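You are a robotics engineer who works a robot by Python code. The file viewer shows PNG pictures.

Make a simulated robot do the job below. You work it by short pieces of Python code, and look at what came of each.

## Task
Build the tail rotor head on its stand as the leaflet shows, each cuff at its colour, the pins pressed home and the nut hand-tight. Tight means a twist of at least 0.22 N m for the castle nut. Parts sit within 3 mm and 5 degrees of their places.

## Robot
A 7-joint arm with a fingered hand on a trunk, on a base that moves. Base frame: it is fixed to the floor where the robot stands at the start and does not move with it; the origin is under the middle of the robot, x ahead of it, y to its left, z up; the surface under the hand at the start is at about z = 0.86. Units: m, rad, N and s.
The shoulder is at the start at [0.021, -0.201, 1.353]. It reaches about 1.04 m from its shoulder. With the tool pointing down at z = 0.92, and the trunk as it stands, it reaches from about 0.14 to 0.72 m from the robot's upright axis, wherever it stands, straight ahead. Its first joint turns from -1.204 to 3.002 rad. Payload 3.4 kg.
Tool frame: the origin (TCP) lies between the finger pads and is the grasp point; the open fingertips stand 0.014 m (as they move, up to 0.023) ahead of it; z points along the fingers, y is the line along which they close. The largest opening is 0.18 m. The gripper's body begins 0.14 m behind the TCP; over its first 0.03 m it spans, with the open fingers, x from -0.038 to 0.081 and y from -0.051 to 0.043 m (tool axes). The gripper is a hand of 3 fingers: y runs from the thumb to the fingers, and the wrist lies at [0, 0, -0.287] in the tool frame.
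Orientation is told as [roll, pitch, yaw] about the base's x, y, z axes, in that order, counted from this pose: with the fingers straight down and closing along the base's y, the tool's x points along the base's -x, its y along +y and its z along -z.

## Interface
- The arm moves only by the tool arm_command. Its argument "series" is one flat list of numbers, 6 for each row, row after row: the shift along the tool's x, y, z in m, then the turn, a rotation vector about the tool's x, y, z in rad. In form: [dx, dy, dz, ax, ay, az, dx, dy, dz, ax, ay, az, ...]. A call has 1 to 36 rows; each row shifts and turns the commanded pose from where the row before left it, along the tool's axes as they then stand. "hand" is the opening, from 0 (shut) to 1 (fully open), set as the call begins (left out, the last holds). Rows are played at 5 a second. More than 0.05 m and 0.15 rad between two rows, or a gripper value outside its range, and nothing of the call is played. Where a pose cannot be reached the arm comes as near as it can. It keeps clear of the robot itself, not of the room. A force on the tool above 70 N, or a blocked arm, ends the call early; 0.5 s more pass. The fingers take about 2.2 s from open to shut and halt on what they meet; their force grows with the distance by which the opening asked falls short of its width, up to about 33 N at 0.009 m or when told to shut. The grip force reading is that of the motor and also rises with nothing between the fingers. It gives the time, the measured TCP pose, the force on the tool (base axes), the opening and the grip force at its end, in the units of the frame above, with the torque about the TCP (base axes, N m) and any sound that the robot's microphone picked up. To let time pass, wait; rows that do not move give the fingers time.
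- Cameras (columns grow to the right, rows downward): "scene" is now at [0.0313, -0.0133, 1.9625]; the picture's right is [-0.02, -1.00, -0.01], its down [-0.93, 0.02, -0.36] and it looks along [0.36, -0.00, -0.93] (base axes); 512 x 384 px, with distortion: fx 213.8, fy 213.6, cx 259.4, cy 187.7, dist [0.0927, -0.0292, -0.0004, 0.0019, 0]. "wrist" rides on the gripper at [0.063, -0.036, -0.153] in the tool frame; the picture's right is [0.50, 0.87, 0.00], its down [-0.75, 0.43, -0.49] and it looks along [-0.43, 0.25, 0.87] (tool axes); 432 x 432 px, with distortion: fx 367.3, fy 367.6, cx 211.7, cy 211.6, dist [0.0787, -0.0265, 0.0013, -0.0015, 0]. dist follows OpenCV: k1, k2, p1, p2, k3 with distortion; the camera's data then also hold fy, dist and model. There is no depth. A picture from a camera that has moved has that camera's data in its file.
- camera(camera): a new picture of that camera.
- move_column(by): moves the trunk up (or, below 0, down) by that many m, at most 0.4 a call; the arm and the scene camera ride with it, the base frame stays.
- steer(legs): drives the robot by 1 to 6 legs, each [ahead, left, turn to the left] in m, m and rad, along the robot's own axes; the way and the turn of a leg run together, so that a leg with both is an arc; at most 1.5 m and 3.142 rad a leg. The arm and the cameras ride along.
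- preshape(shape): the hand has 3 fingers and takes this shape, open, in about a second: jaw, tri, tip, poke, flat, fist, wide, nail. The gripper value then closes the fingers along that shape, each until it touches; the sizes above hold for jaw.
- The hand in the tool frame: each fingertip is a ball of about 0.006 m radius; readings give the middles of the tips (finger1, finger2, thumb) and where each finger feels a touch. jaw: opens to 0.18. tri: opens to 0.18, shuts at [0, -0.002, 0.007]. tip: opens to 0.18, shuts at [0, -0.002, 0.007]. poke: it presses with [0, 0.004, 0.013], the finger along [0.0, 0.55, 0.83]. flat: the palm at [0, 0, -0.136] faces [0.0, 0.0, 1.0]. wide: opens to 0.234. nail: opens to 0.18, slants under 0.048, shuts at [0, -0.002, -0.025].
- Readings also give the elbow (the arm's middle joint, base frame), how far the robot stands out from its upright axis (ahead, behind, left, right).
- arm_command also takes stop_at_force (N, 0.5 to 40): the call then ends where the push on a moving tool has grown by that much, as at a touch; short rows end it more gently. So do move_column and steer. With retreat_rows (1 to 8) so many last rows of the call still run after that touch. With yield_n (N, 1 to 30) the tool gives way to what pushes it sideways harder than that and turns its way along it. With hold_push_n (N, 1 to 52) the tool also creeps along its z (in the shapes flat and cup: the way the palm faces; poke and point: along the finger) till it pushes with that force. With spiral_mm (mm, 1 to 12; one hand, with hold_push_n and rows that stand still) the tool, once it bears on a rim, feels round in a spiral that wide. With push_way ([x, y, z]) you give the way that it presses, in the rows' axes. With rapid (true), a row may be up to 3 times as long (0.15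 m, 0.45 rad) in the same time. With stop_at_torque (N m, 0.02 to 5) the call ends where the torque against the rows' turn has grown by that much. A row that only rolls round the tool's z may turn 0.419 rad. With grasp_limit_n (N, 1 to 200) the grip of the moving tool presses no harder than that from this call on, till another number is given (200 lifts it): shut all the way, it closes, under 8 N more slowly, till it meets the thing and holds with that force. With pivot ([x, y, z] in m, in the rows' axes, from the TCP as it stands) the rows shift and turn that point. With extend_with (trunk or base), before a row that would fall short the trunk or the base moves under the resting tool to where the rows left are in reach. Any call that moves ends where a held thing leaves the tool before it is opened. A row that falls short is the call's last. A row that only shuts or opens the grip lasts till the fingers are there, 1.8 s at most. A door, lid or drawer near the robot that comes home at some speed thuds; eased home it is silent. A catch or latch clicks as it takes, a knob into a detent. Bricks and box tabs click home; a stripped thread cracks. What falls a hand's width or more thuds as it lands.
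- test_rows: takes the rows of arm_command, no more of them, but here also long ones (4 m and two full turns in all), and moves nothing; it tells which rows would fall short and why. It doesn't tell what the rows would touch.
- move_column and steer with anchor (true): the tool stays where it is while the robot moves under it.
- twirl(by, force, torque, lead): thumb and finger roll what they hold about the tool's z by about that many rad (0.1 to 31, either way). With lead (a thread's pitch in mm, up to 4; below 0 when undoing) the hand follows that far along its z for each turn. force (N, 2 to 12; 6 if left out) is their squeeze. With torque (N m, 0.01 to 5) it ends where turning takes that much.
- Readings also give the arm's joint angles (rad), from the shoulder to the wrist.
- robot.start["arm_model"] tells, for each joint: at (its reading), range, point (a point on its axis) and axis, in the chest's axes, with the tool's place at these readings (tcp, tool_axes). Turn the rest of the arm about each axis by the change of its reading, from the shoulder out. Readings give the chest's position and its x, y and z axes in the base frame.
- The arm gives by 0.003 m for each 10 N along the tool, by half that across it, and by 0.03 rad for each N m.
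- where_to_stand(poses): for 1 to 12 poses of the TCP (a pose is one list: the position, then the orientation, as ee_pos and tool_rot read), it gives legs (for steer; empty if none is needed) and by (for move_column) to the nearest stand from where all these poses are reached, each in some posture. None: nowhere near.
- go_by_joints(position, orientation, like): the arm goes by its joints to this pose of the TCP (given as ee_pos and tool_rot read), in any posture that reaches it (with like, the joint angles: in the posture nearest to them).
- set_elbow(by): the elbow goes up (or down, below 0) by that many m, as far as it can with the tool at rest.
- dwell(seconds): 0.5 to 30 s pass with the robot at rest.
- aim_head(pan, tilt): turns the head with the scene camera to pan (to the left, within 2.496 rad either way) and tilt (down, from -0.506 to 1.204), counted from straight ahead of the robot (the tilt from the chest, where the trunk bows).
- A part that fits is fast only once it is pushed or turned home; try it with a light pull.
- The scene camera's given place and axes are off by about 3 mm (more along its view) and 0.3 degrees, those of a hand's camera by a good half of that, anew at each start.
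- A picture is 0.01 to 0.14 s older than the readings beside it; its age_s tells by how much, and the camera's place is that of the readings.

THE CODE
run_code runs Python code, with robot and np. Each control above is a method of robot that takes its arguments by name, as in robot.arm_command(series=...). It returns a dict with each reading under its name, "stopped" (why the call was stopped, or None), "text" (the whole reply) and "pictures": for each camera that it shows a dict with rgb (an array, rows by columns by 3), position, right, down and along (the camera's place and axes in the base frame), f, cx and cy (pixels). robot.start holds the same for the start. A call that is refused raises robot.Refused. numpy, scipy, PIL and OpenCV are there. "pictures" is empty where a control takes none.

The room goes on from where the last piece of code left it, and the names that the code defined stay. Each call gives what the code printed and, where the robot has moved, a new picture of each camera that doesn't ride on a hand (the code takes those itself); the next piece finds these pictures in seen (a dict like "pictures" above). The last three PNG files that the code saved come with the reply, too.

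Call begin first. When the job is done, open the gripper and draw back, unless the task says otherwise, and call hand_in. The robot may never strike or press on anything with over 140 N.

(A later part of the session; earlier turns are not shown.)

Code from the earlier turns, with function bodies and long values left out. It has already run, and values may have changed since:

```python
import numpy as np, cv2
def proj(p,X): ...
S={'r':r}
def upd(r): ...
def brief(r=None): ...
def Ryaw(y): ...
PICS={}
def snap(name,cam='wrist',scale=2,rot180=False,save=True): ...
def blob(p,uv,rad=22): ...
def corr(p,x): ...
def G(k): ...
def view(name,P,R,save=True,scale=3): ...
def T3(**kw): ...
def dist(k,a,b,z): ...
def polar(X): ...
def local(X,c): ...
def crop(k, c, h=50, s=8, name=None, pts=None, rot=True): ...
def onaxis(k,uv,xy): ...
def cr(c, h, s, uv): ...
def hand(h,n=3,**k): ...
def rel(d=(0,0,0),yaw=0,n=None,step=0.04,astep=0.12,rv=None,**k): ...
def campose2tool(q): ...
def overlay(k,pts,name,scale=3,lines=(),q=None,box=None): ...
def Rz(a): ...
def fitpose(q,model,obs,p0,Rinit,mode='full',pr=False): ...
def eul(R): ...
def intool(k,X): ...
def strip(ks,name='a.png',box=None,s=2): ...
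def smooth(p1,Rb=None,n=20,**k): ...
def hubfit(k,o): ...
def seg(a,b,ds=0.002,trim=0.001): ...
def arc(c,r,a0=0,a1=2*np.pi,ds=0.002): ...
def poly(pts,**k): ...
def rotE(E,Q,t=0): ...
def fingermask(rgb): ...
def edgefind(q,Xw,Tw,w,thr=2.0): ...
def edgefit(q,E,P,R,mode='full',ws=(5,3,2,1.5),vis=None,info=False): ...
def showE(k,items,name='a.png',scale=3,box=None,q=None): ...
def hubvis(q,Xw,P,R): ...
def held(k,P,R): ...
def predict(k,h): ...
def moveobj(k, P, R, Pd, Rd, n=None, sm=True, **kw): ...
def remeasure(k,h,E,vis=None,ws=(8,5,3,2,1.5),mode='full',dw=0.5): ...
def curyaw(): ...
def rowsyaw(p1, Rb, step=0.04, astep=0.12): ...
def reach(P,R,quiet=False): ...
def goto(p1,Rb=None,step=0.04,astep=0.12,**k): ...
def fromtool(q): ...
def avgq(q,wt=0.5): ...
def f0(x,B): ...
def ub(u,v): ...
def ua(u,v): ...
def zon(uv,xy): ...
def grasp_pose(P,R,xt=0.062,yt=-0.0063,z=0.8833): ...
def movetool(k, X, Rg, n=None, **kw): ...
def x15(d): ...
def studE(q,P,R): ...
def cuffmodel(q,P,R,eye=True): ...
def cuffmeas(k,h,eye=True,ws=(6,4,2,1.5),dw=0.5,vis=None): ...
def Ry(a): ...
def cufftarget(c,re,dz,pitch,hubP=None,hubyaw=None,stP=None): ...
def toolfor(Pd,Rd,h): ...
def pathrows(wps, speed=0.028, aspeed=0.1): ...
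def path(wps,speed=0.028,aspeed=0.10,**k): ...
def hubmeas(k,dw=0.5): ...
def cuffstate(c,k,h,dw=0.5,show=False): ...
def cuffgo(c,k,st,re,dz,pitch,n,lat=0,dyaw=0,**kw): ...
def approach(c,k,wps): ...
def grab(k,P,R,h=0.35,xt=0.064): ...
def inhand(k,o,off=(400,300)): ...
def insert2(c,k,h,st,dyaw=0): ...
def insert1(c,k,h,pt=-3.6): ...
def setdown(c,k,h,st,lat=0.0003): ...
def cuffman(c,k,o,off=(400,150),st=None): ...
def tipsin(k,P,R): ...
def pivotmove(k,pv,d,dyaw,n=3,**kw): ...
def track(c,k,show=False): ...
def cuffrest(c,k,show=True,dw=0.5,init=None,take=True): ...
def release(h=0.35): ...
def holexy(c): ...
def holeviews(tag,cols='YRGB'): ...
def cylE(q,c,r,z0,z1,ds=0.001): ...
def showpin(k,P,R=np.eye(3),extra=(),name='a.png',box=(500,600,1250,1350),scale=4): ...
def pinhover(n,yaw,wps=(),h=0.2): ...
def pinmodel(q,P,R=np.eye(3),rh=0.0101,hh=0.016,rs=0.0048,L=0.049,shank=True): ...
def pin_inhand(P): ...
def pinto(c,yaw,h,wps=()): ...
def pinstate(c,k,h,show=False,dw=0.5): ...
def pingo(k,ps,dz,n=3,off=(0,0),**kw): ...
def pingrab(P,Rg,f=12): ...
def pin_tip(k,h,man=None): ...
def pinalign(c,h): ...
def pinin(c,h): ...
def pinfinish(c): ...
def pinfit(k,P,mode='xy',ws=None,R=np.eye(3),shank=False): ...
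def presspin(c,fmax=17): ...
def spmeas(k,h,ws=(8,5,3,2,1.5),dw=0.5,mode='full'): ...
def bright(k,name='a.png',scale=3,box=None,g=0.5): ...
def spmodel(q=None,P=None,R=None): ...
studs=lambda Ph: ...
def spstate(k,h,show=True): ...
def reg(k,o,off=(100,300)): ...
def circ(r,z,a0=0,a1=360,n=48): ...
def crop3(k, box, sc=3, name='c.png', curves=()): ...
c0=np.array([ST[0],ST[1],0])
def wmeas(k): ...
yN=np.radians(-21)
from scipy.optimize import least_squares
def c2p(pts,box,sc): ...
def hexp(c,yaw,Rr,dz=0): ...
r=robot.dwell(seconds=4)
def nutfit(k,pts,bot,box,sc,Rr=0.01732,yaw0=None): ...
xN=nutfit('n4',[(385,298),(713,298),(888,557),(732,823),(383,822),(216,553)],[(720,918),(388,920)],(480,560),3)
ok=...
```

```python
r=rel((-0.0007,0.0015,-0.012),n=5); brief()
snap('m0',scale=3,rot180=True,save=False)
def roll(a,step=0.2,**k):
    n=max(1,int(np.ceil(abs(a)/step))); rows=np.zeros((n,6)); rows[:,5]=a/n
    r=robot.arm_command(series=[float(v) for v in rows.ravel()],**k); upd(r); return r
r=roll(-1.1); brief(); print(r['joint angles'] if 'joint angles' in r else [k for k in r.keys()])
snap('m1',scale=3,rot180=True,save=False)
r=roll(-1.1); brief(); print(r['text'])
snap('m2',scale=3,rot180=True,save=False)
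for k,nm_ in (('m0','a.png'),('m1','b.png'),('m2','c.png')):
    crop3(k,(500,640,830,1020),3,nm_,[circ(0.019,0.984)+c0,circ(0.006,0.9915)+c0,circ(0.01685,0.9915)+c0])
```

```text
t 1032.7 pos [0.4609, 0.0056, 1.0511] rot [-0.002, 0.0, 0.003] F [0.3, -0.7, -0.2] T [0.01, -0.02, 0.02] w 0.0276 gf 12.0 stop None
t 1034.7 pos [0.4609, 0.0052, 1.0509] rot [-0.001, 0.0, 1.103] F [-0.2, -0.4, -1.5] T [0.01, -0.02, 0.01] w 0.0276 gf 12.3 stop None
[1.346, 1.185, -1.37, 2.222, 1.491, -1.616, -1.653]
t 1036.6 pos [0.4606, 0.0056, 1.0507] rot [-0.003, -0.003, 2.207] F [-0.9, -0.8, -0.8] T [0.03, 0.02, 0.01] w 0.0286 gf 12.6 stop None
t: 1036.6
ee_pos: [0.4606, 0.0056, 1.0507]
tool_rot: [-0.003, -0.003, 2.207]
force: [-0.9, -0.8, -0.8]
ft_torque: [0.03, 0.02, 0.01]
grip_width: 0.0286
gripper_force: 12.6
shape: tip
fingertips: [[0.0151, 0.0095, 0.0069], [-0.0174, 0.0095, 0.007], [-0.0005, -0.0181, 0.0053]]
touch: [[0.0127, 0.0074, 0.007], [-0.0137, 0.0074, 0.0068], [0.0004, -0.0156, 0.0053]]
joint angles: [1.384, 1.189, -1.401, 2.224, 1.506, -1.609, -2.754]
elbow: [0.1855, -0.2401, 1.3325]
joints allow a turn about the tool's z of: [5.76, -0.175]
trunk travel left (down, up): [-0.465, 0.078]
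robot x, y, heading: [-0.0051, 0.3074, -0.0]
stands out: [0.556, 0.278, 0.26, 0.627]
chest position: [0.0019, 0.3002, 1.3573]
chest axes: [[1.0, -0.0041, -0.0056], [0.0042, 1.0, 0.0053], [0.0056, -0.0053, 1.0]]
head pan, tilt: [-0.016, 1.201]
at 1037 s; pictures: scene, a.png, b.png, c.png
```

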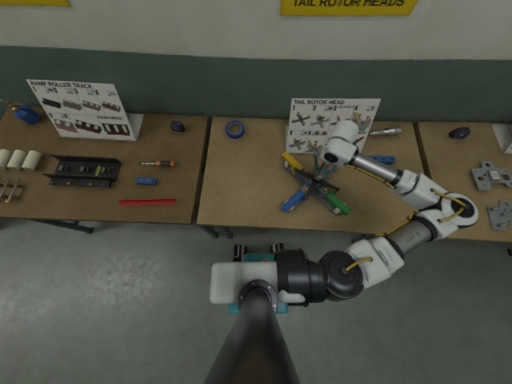

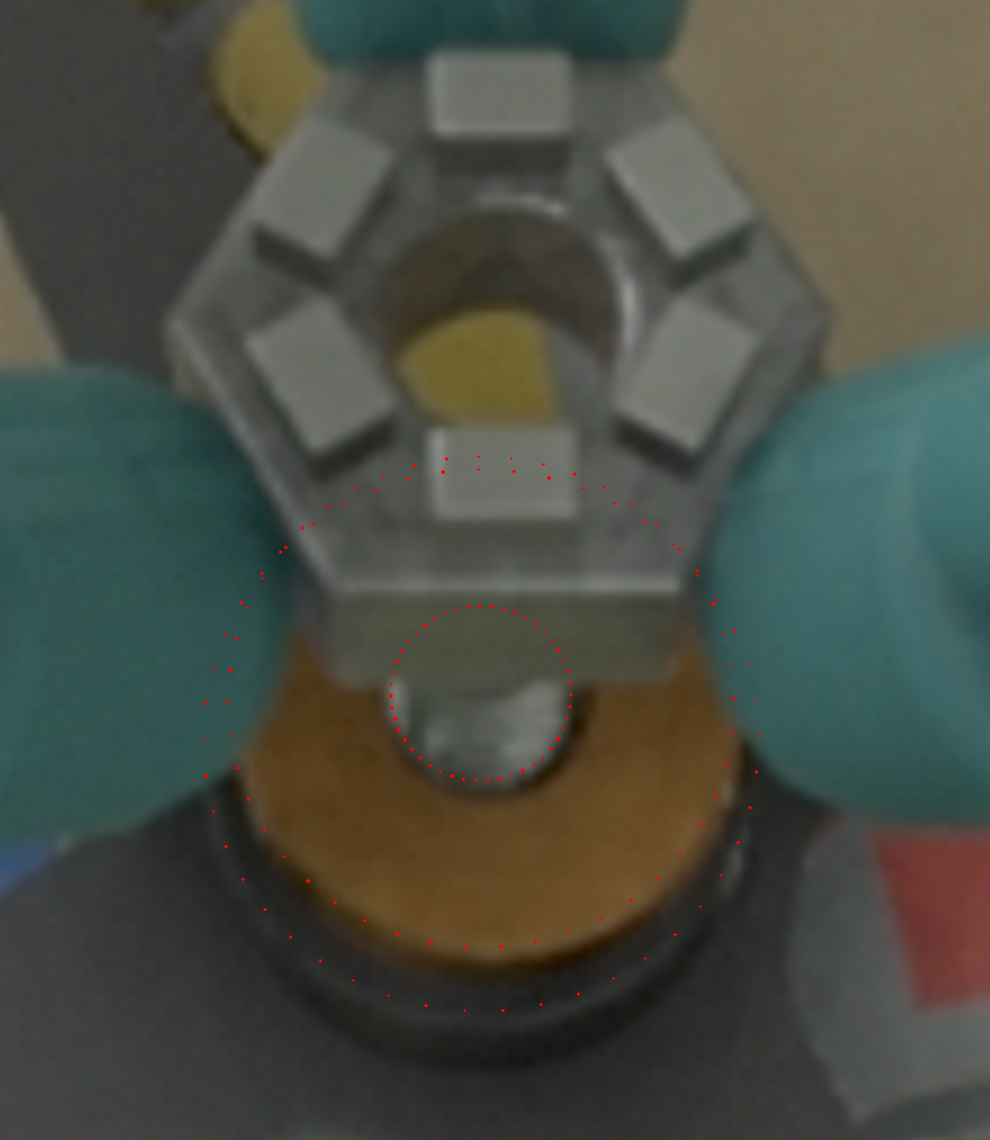

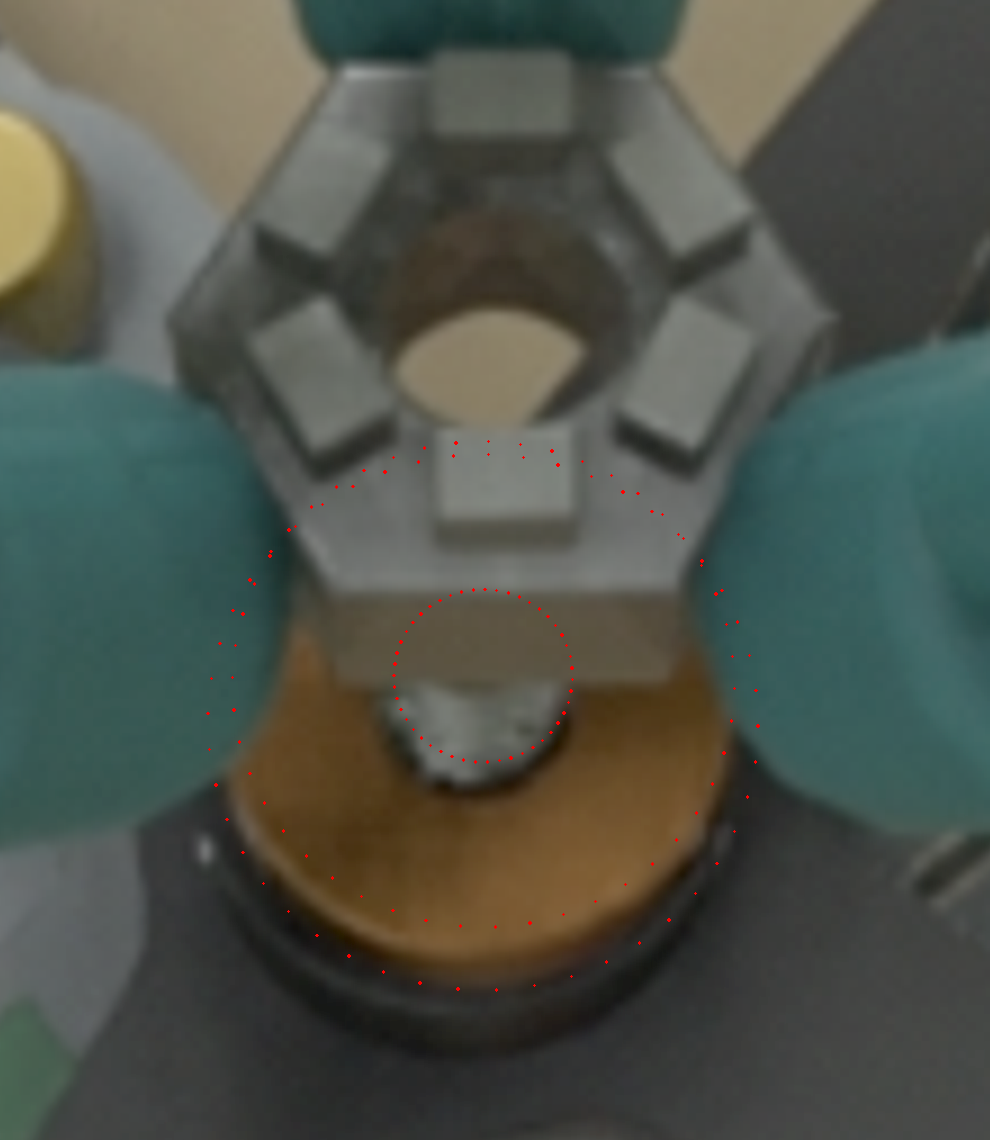

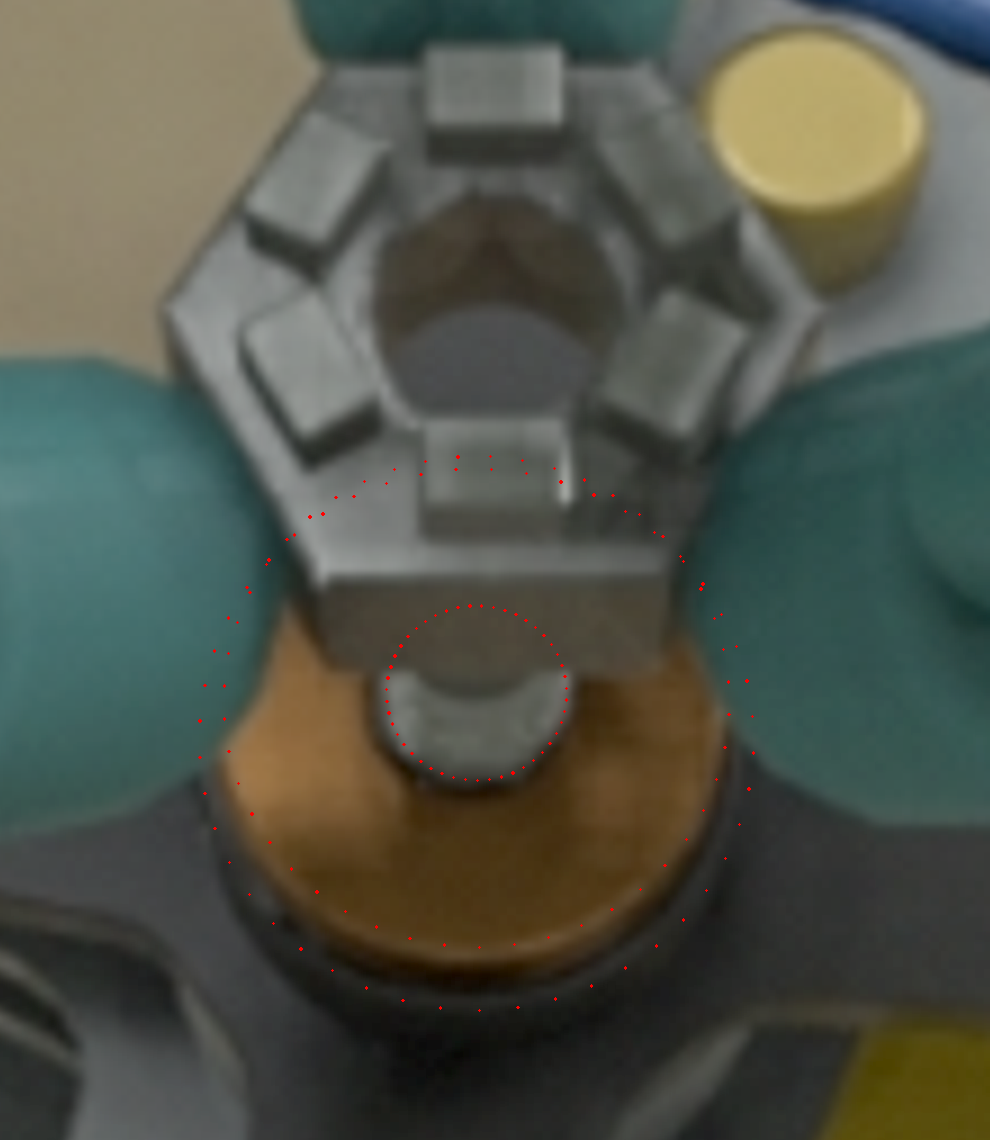

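```python
r=robot.arm_command(series=[0.0003,0.0001,0.011,0,0,0]*2,stop_at_force=3); upd(r); brief()
snap('m3',scale=3,rot180=True,save=False)
r=robot.arm_command(series=[0,0,0.001,0,0,0]*18,stop_at_force=2.5); upd(r); print(r['text'])
snap('m4',scale=3,rot180=True,save=False)
for k,nm_ in (('m3','b.png'),('m4','c.png')):
    crop3(k,(500,610,830,950),3,nm_,[circ(0.019,0.984)+c0,circ(0.006,1.0059)+c0,circ(0.01685,0.9915)+c0])
```

```text
t 1038.0 pos [0.4603, 0.0048, 1.0292] rot [-0.003, -0.002, 2.205] F [-0.2, 0.6, -1.0] T [0.0, -0.03, -0.01] w 0.0282 gf 11.3 stop None
t: 1042.0
ee_pos: [0.46, 0.0044, 1.013]
tool_rot: [-0.001, -0.002, 2.205]
force: [-1.1, -1.6, -0.5]
ft_torque: [-0.03, 0.04, 0.01]
grip_width: 0.0282
gripper_force: 12.1
shape: tip
fingertips: [[0.016, 0.0083, 0.0066], [-0.0162, 0.0092, 0.0074], [-0.0005, -0.0181, 0.0053]]
touch: [[0.0128, 0.0071, 0.0072], [-0.0128, 0.0074, 0.0071], [0.0002, -0.0151, 0.0061]]
joint angles: [1.314, 1.182, -1.435, 2.21, 1.426, -1.548, -2.756]
elbow: [0.1866, -0.2382, 1.3153]
joints allow a turn about the tool's z of: [5.76, -0.175]
trunk travel left (down, up): [-0.463, 0.079]
robot x, y, heading: [-0.0051, 0.3074, -0.0]
stands out: [0.556, 0.278, 0.26, 0.626]
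chest position: [0.003, 0.2996, 1.358]
chest axes: [[1.0, -0.0042, -0.0056], [0.0042, 1.0, 0.0058], [0.0056, -0.0058, 1.0]]
head pan, tilt: [-0.016, 1.201]
stopped in row 17: the force on the tool changed by as much as was asked; the commanded pose now lies on the row's line, as far along as the tool got
at 1042 s; pictures: scene, b.png, c.png
```

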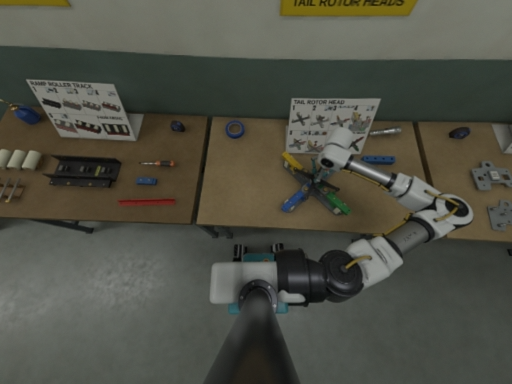

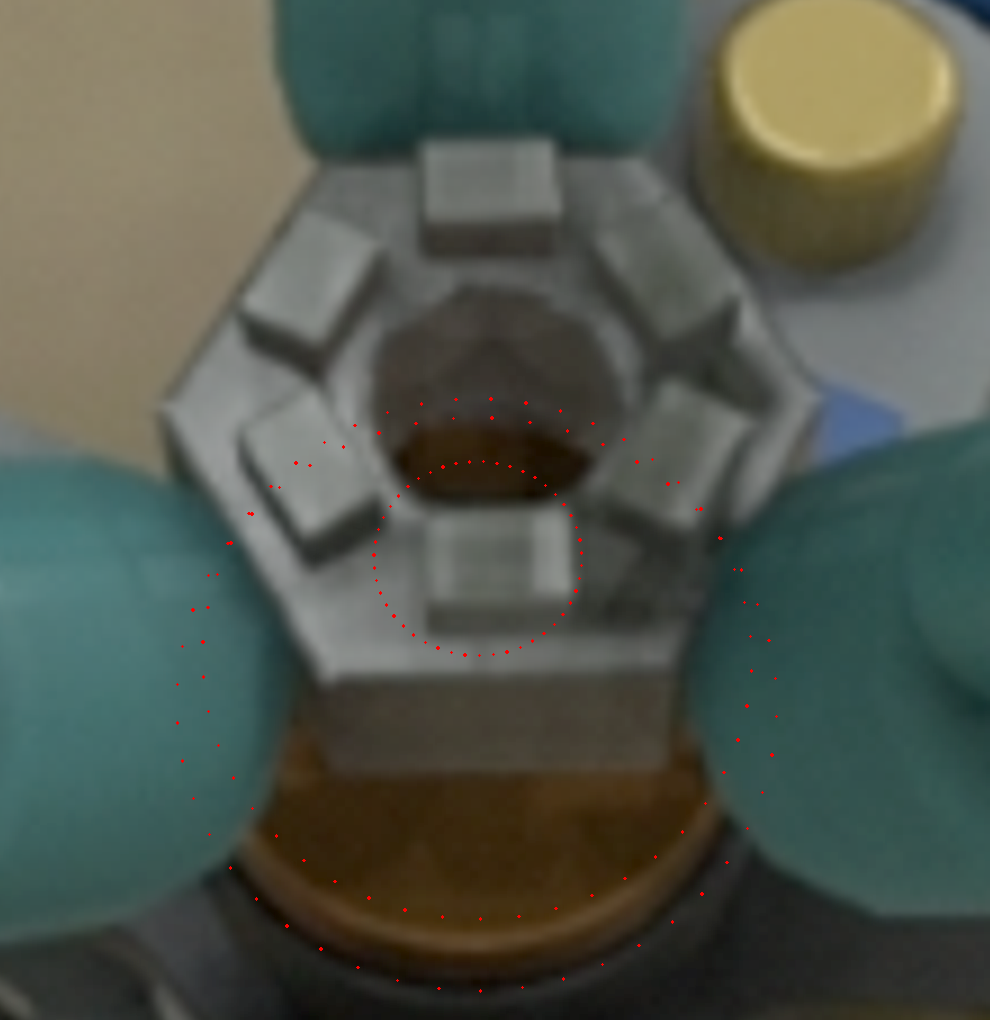

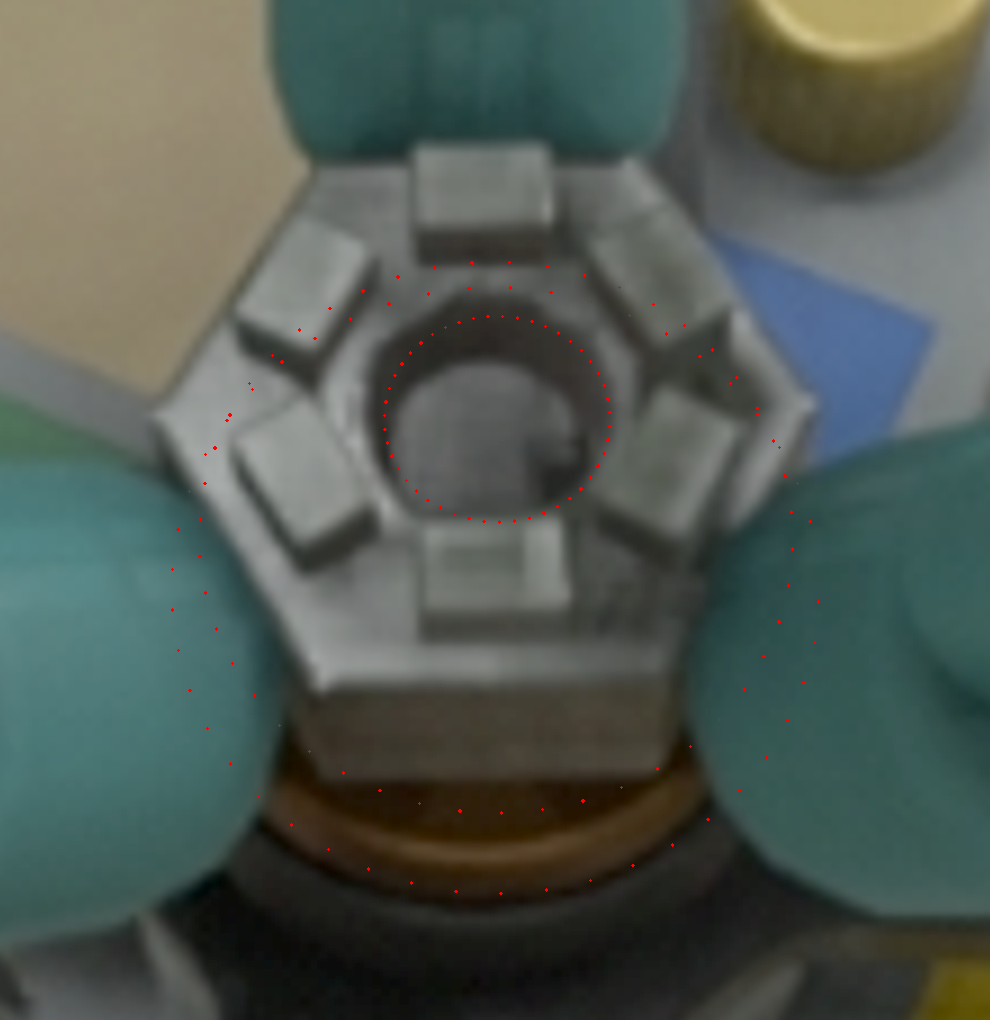

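```python
r=robot.dwell(seconds=1.5); upd(r); print(r['mean force'],r['ft_torque'],r['ee_pos'])
r=robot.arm_command(series=[0]*6*8,hold_push_n=2.5); upd(r); print(r['text'])
snap('m5',scale=3,rot180=True,save=False)
crop3('m5',(500,610,830,950),3,'c.png')
```

```text
[-0.43, -2.51, -1.48] [-0.03, 0.03, 0.02] [0.4601, 0.0045, 1.013]
t: 1045.3
ee_pos: [0.4603, 0.0046, 1.0126]
tool_rot: [-0.002, 0.001, 2.207]
force: [-2.4, -2.5, 1.6]
mean force: [-0.8, -2.89, 1.7]
ft_torque: [-0.04, 0.05, 0.0]
grip_width: 0.0286
gripper_force: 11.7
shape: tip
fingertips: [[0.016, 0.0083, 0.0066], [-0.0162, 0.0092, 0.0074], [-0.0005, -0.0181, 0.0053]]
touch: [[0.0129, 0.0068, 0.0079], [-0.0129, 0.0078, 0.0069], [0.0006, -0.0153, 0.0055]]
joint angles: [1.312, 1.18, -1.435, 2.208, 1.424, -1.548, -2.756]
elbow: [0.1881, -0.2383, 1.315]
joints allow a turn about the tool's z of: [5.76, -0.175]
trunk travel left (down, up): [-0.463, 0.079]
robot x, y, heading: [-0.0051, 0.3074, -0.0]
stands out: [0.556, 0.279, 0.26, 0.626]
chest position: [0.0019, 0.2979, 1.3561]
chest axes: [[1.0, -0.0041, -0.0051], [0.0042, 1.0, 0.0059], [0.005, -0.0059, 1.0]]
head pan, tilt: [-0.016, 1.201]
at 1045 s; pictures: scene, c.png
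```

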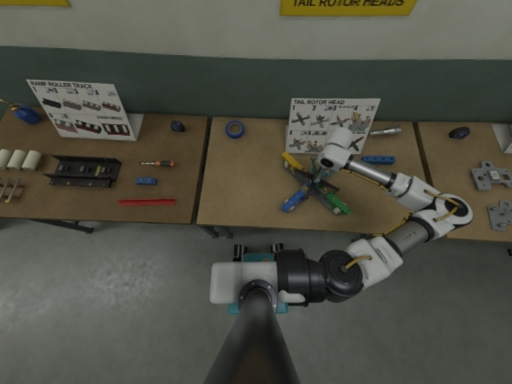

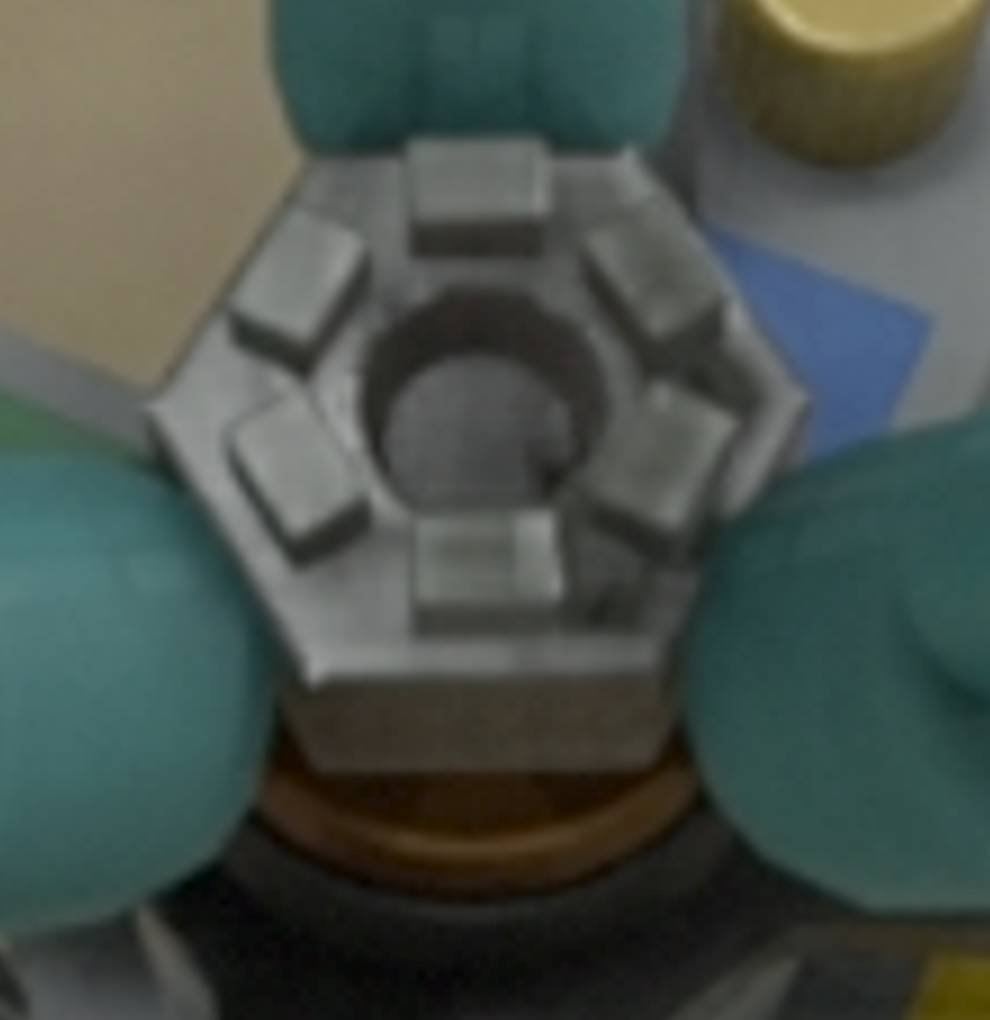

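```python
def still(n=5,**k):
    r=robot.arm_command(series=[0]*6*n,**k); upd(r); return r
def line(r): print('t',r['t'],'pos',r['ee_pos'],'rot',r['tool_rot'],'F',r.get('mean force',r['force']),'T',r['ft_torque'],'w',r['grip_width'],r['gripper_force'],'stop',r['stopped'],[ (k,r[k]) for k in r if 'sound' in k or 'hear' in k])
r=rel((-0.0002,-0.0006,0),n=2); r=robot.dwell(seconds=1); upd(r); line(r)
for i in range(2):
    r=roll(0.8,step=0.1,hold_push_n=2.5,stop_at_torque=0.15); print(r['text'][-300:] if r['stopped'] else ''); r=robot.dwell(seconds=0.6); upd(r); line(r)
snap('m6',scale=3,rot180=True,save=False)
crop3('m6',(500,610,830,950),3,'c.png')
```

```text
t 1046.9 pos [0.4601, 0.0041, 1.0125] rot [-0.002, -0.001, 2.207] F [0.0, -0.91, 2.87] T [-0.05, 0.05, 0.02] w 0.0286 12.1 stop None []

t 1049.7 pos [0.4598, 0.0049, 1.0119] rot [-0.001, -0.003, 1.403] F [-0.51, 0.65, 1.04] T [0.01, -0.03, 0.01] w 0.0282 12.3 stop None []

t 1052.5 pos [0.4596, 0.0051, 1.0117] rot [0.004, -0.002, 0.6] F [-0.46, 0.94, 0.76] T [0.01, -0.03, 0.06] w 0.0278 11.6 stop None []
at 1052 s; pictures: scene, c.png
```

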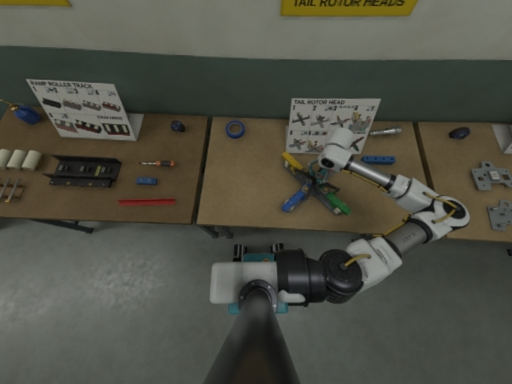

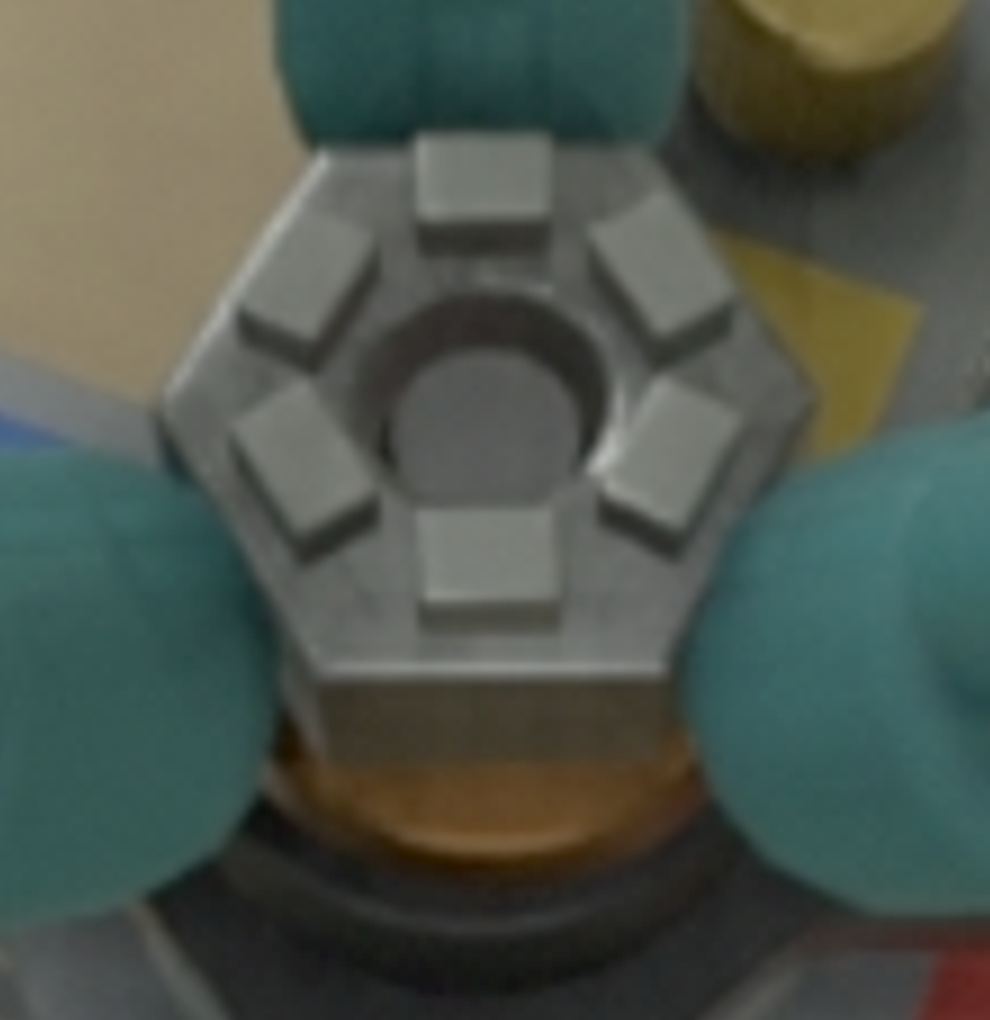

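```python
for i in range(3):
    r=roll(1.25,step=0.125,hold_push_n=2.5,stop_at_torque=0.15); st=r['stopped']; print(r['text'][-300:] if st else '',end=''); r=robot.dwell(seconds=0.6); upd(r); line(r)
    if st: break
print(r['text'])
snap('m7',scale=3,rot180=True,save=False)
crop3('m7',(500,610,830,950),3,'c.png')
```

```text
t 1055.7 pos [0.4599, 0.0051, 1.0114] rot [0.001, 0.0, -0.65] F [0.03, 2.98, 0.96] T [0.0, -0.05, 0.05] w 0.0276 12.3 stop None []
t 1058.9 pos [0.4603, 0.0045, 1.011] rot [-0.002, 0.002, -1.903] F [0.46, 3.59, 1.15] T [0.04, -0.05, 0.06] w 0.0282 12.4 stop None []
t 1062.2 pos [0.4618, 0.0048, 1.0111] rot [0.001, -0.001, 3.134] F [1.18, 0.85, 1.5] T [0.0, 0.03, -0.01] w 0.0287 11.8 stop None []
t: 1062.2
ee_pos: [0.4618, 0.0048, 1.0111]
tool_rot: [0.001, -0.001, 3.134]
force: [1.5, 0.5, 1.6]
mean force: [1.18, 0.85, 1.5]
ft_torque: [0.0, 0.03, -0.01]
grip_width: 0.0287
gripper_force: 11.8
shape: tip
fingertips: [[0.0161, 0.0089, 0.0061], [-0.0174, 0.0089, 0.0074], [-0.0003, -0.0188, 0.0065]]
touch: [[0.0115, 0.0065, 0.0063], [-0.0136, 0.0067, 0.0075], [0.0001, -0.016, 0.0064]]
joint angles: [1.042, 1.147, -1.124, 2.204, 1.372, -1.662, 2.574]
elbow: [0.1818, -0.2344, 1.2744]
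trunk travel left (down, up): [-0.463, 0.079]
robot x, y, heading: [-0.0051, 0.3074, -0.0]
stands out: [0.549, 0.278, 0.26, 0.624]
chest position: [0.0029, 0.3008, 1.3565]
chest axes: [[1.0, -0.0042, -0.0056], [0.0042, 1.0, 0.0047], [0.0056, -0.0048, 1.0]]
head pan, tilt: [-0.016, 1.201]
at 1062 s; pictures: scene, c.png
```

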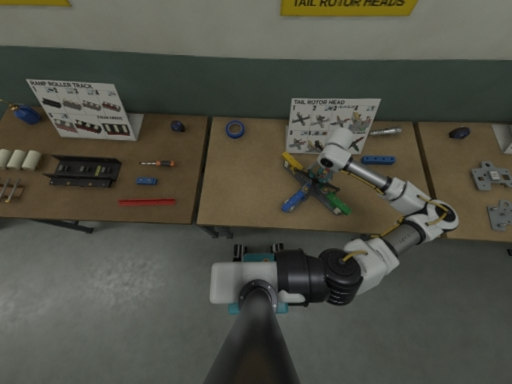

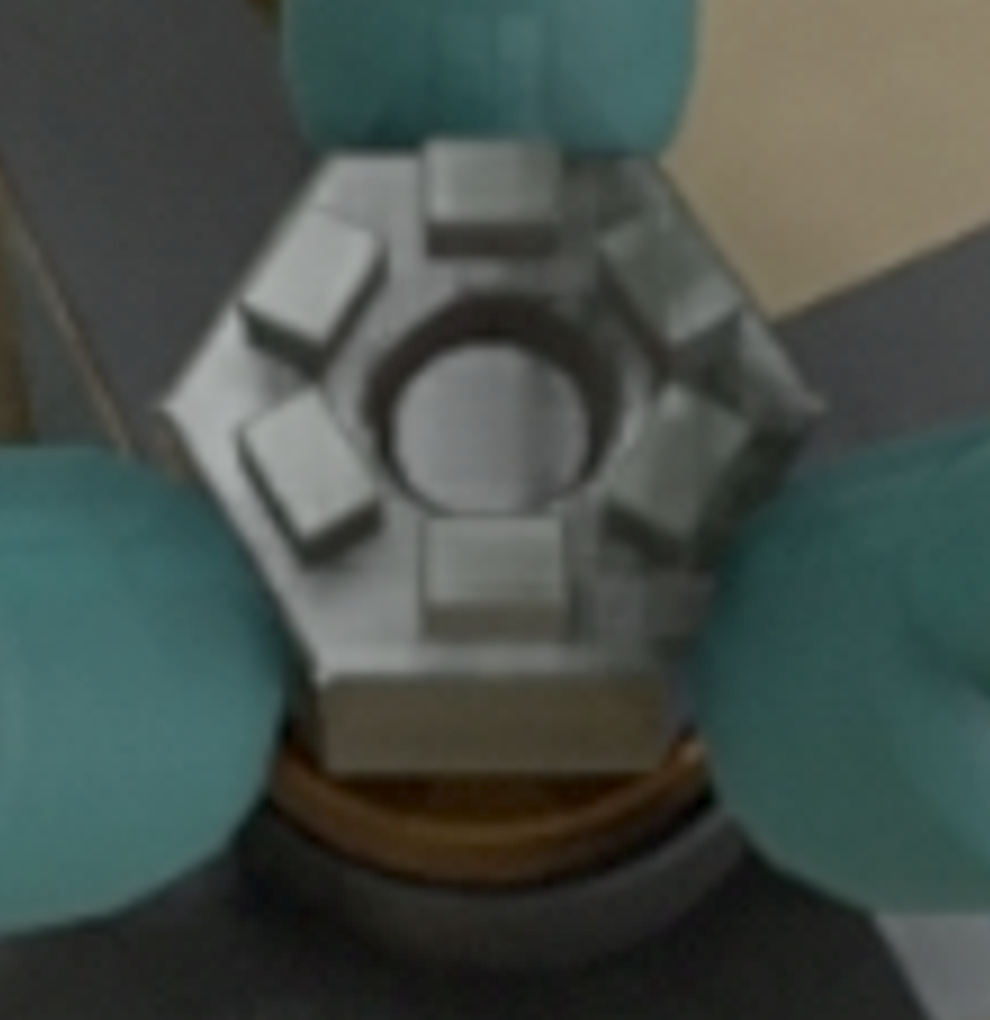

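```python
r=robot.arm_command(series=[0,0,-0.0005,0,0,0]*4,stop_at_force=4); upd(r); line(r)
r=robot.dwell(seconds=1); upd(r); line(r)
```

```text
t 1063.5 pos [0.4615, 0.0047, 1.0113] rot [0.001, -0.001, 3.133] F [4.0, 0.5, -1.6] T [-0.02, 0.02, -0.01] w 0.0292 11.9 stop None []
t 1064.5 pos [0.4614, 0.0047, 1.0113] rot [0.001, -0.001, 3.133] F [3.16, 0.93, -1.1] T [0.02, -0.04, -0.03] w 0.0292 12.0 stop None []
at 1065 s; pictures: scene
```

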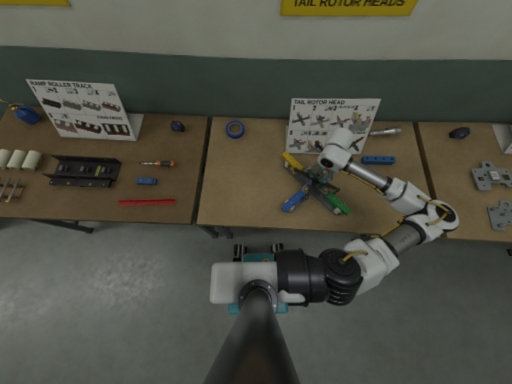

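```python
r=robot.arm_command(series=[0,0,-0.0004,0,0,0]*3,stop_at_force=3); upd(r); line(r)
r=robot.dwell(seconds=1); upd(r); line(r)
snap('m8',scale=3,rot180=True,save=False)
crop3('m8',(500,610,830,950),3,'c.png')
```

```text
t 1065.3 pos [0.4614, 0.0047, 1.0115] rot [0.001, -0.001, 3.133] F [4.2, 0.4, -3.6] T [-0.04, -0.02, -0.01] w 0.0292 11.9 stop None []
t 1066.3 pos [0.4614, 0.0047, 1.0115] rot [0.001, -0.001, 3.133] F [3.88, 0.71, -2.89] T [-0.04, 0.0, -0.05] w 0.0292 11.7 stop None []
at 1066 s; pictures: scene, c.png
```

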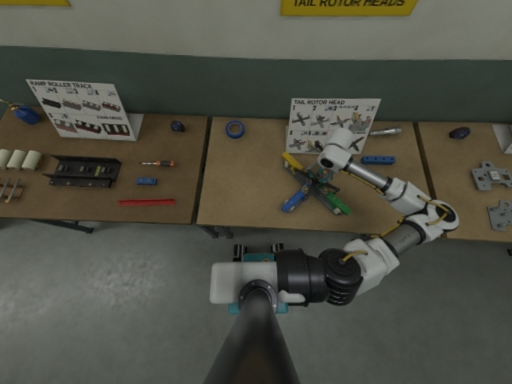

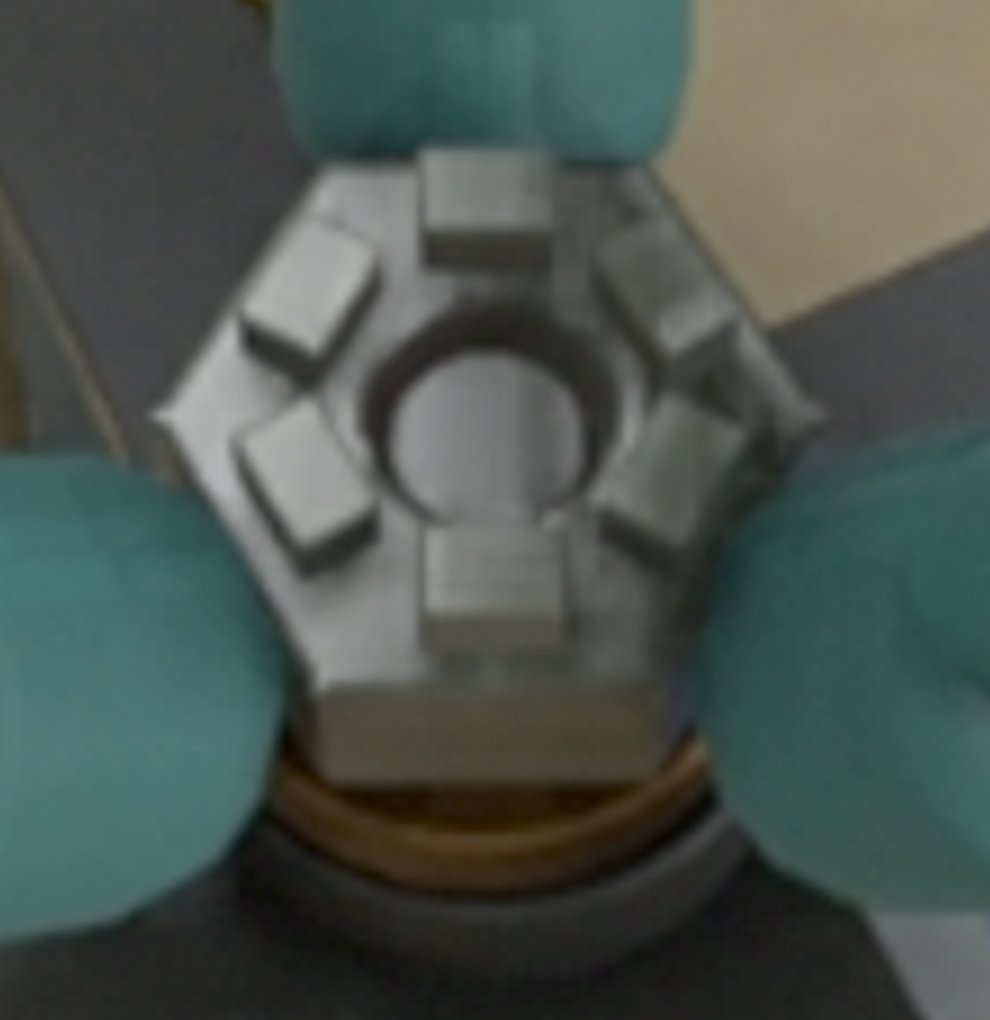

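```python
r=robot.arm_command(series=[0,0,0.0007,0,0,0]*3); upd(r); r=robot.dwell(seconds=0.6); upd(r); line(r)
r=hand(0.28,3); line(r)
r=roll(-np.radians(300),step=0.3); line(r); print(r['joint angles'])
snap('m9',scale=3,rot180=True,save=False)
crop3('m9',(450,560,880,1000),2,'c.png')
```

```text
t 1067.6 pos [0.4614, 0.0048, 1.0111] rot [0.001, 0.001, 3.133] F [3.21, 0.94, -0.26] T [-0.01, -0.01, 0.0] w 0.0289 11.7 stop None []
t 1069.2 pos [0.4617, 0.0042, 1.0108] rot [0.001, -0.001, 3.134] F [1.11, 0.24, 0.43] T [0.03, -0.01, -0.05] w 0.0498 0.0 stop None []
t 1073.6 pos [0.4597, 0.0039, 1.0106] rot [0.004, 0.0, 2.091] F [-0.8, 0.1, 0.1] T [-0.03, -0.01, -0.01] w 0.0498 0.0 stop None []
[1.169, 1.168, -1.281, 2.204, 1.393, -1.6, -2.655]
at 1074 s; pictures: scene, c.png
```

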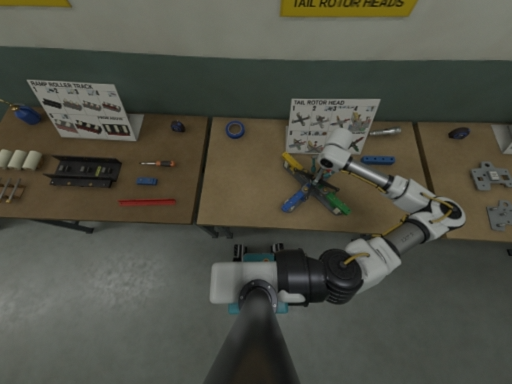

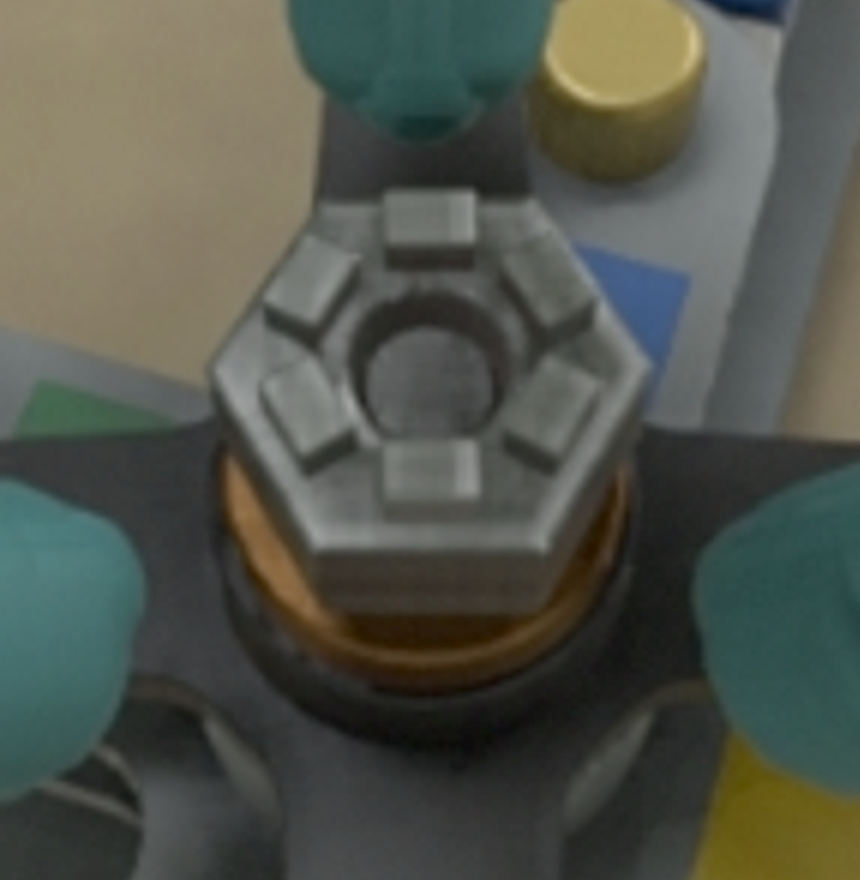

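```python
def grip(lim=12):
    r=robot.arm_command(series=[0]*6*8,hand=0.0,grasp_limit_n=lim); upd(r); return r
def stroke(total=np.radians(300),parts=3,tq=0.13):
    done=0
    for i in range(parts):
        y0=S['r']['tool_rot'][2]
        r=roll(total/parts,step=0.13,hold_push_n=2.0,stop_at_torque=tq); st=r['stopped']
        if st: print(r['text'])
        r=robot.dwell(seconds=0.6); upd(r); line(r)
        if st: return False
    return True
r=rel((0.0002,0.0004,0),n=1)
r=grip(); line(r)
ok=stroke()
if ok:
    r=hand(0.28,3); r=roll(-np.radians(300),step=0.3); line(r)
    snap('m10',scale=3,rot180=True,save=False); crop3('m10',(450,560,880,1000),2,'b.png')
    r=grip(); line(r)
    ok=stroke()
    if ok:
        r=hand(0.28,3); r=roll(-np.radians(300),step=0.3); line(r)
snap('m11',scale=3,rot180=True,save=False); crop3('m11',(450,560,880,1000),2,'c.png')
```

```text
t 1077.4 pos [0.4602, 0.004, 1.0101] rot [0.004, 0.0, 2.091] F [0.8, 0.5, 0.07] T [-0.03, -0.01, -0.03] w 0.0273 8.1 stop None []
t 1081.5 pos [0.4605, 0.0047, 1.0101] rot [-0.002, 0.003, 0.346] F [0.33, -0.14, 2.06] T [0.02, 0.0, 0.02] w 0.0278 8.0 stop None []
t 1085.5 pos [0.4606, 0.0049, 1.0095] rot [-0.001, 0.001, -1.4] F [-0.36, 0.83, 1.33] T [0.01, 0.0, 0.02] w 0.0279 8.3 stop None []
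t 1089.6 pos [0.4603, 0.0047, 1.0078] rot [0.0, 0.0, -3.141] F [0.67, 0.93, 1.63] T [0.02, 0.01, 0.06] w 0.0274 8.0 stop None []
t 1095.3 pos [0.4596, 0.0054, 1.0077] rot [0.001, 0.002, 2.095] F [-0.5, 0.5, 0.3] T [0.01, -0.02, 0.0] w 0.0506 0.0 stop None []
t 1097.9 pos [0.46, 0.0056, 1.0075] rot [0.001, 0.002, 2.094] F [0.01, 0.34, 0.07] T [0.01, 0.01, 0.03] w 0.0279 8.1 stop None []
t 1101.9 pos [0.4604, 0.0053, 1.0073] rot [0.001, -0.002, 0.351] F [1.53, 0.88, 1.52] T [0.02, 0.0, 0.04] w 0.0269 11.9 stop None []
t 1105.9 pos [0.4605, 0.0049, 1.0069] rot [0.002, -0.001, -1.392] F [0.02, -2.28, 0.96] T [-0.03, 0.03, 0.05] w 0.0279 12.0 stop None []
t 1109.9 pos [0.4603, 0.0057, 1.0048] rot [-0.003, 0.0, -3.138] F [-0.23, 0.4, 1.23] T [0.02, -0.01, 0.0] w 0.0288 8.8 stop None []
t 1115.9 pos [0.4607, 0.0048, 1.0045] rot [0.003, -0.001, 2.098] F [-0.3, 0.7, -0.4] T [0.0, 0.03, 0.03] w 0.0515 0.1 stop None []
at 1116 s; pictures: scene, b.png, c.png
```

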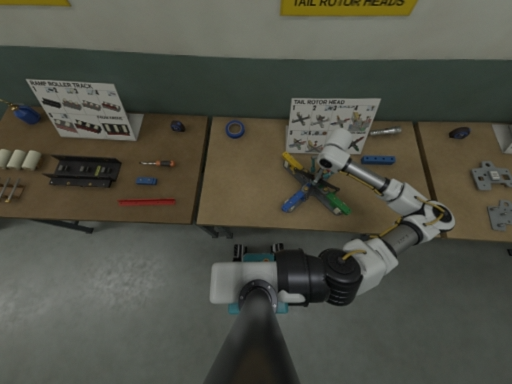

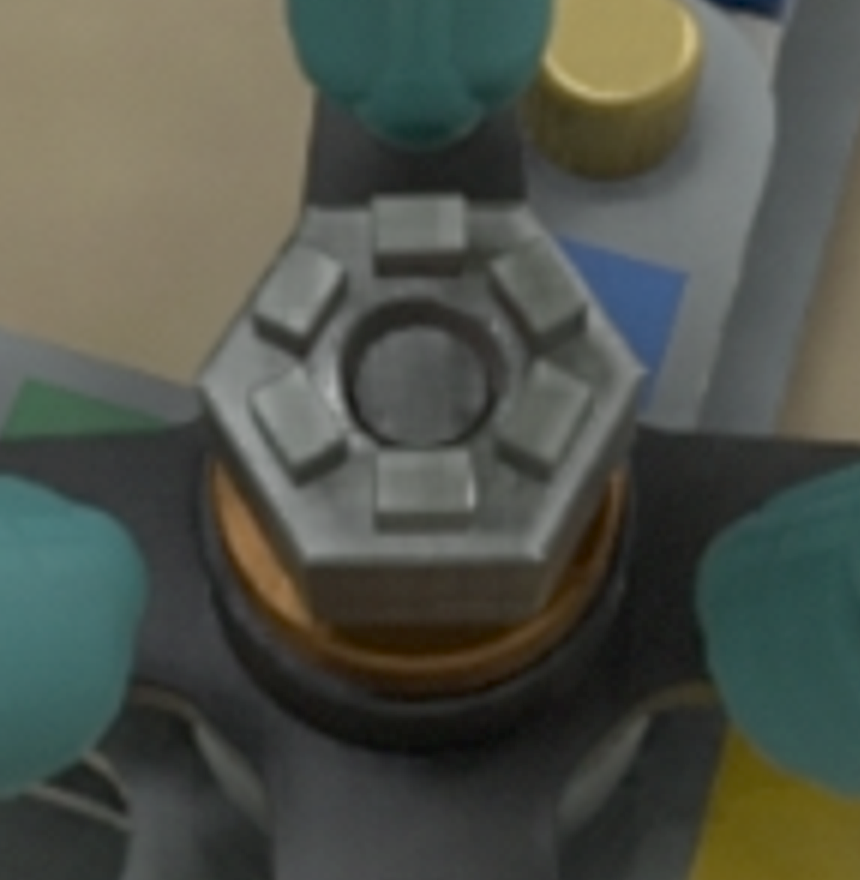

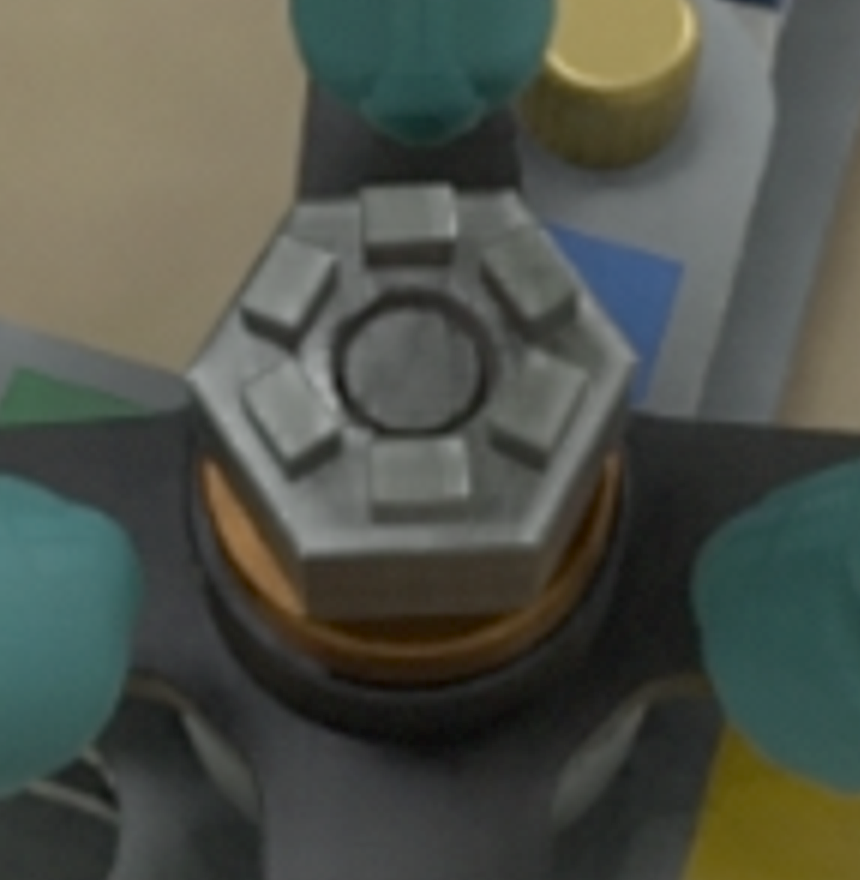

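```python
x_=nutfit('m11',[(298,203),(514,190),(637,360),(539,549),(303,555),(189,378)],[(530,614),(305,619)],(450,560),2)
x_=nutfit('m9',[(321,204),(535,200),(651,372),(547,551),(313,551),(211,371)],[(541,614),(316,614)],(450,560),2)
for k in ('m9','m11'): print(campose2tool(PICS[k])[0])
```

```text
[ 0.4614  0.0066  1.006  -3.1032] -177.80302474977833 1.1605147256258874 [ 0.0014  0.0003 -0.0018]
[ 0.4612  0.005   1.0101 -3.1448] -180.18421355318574 0.821484022156028 [-0.0002 -0.0002  0.001 ]
[0.4611 0.0047 1.0111]
[0.461  0.008  1.0042]
at 1116 s; pictures: none, as the robot has not moved
```

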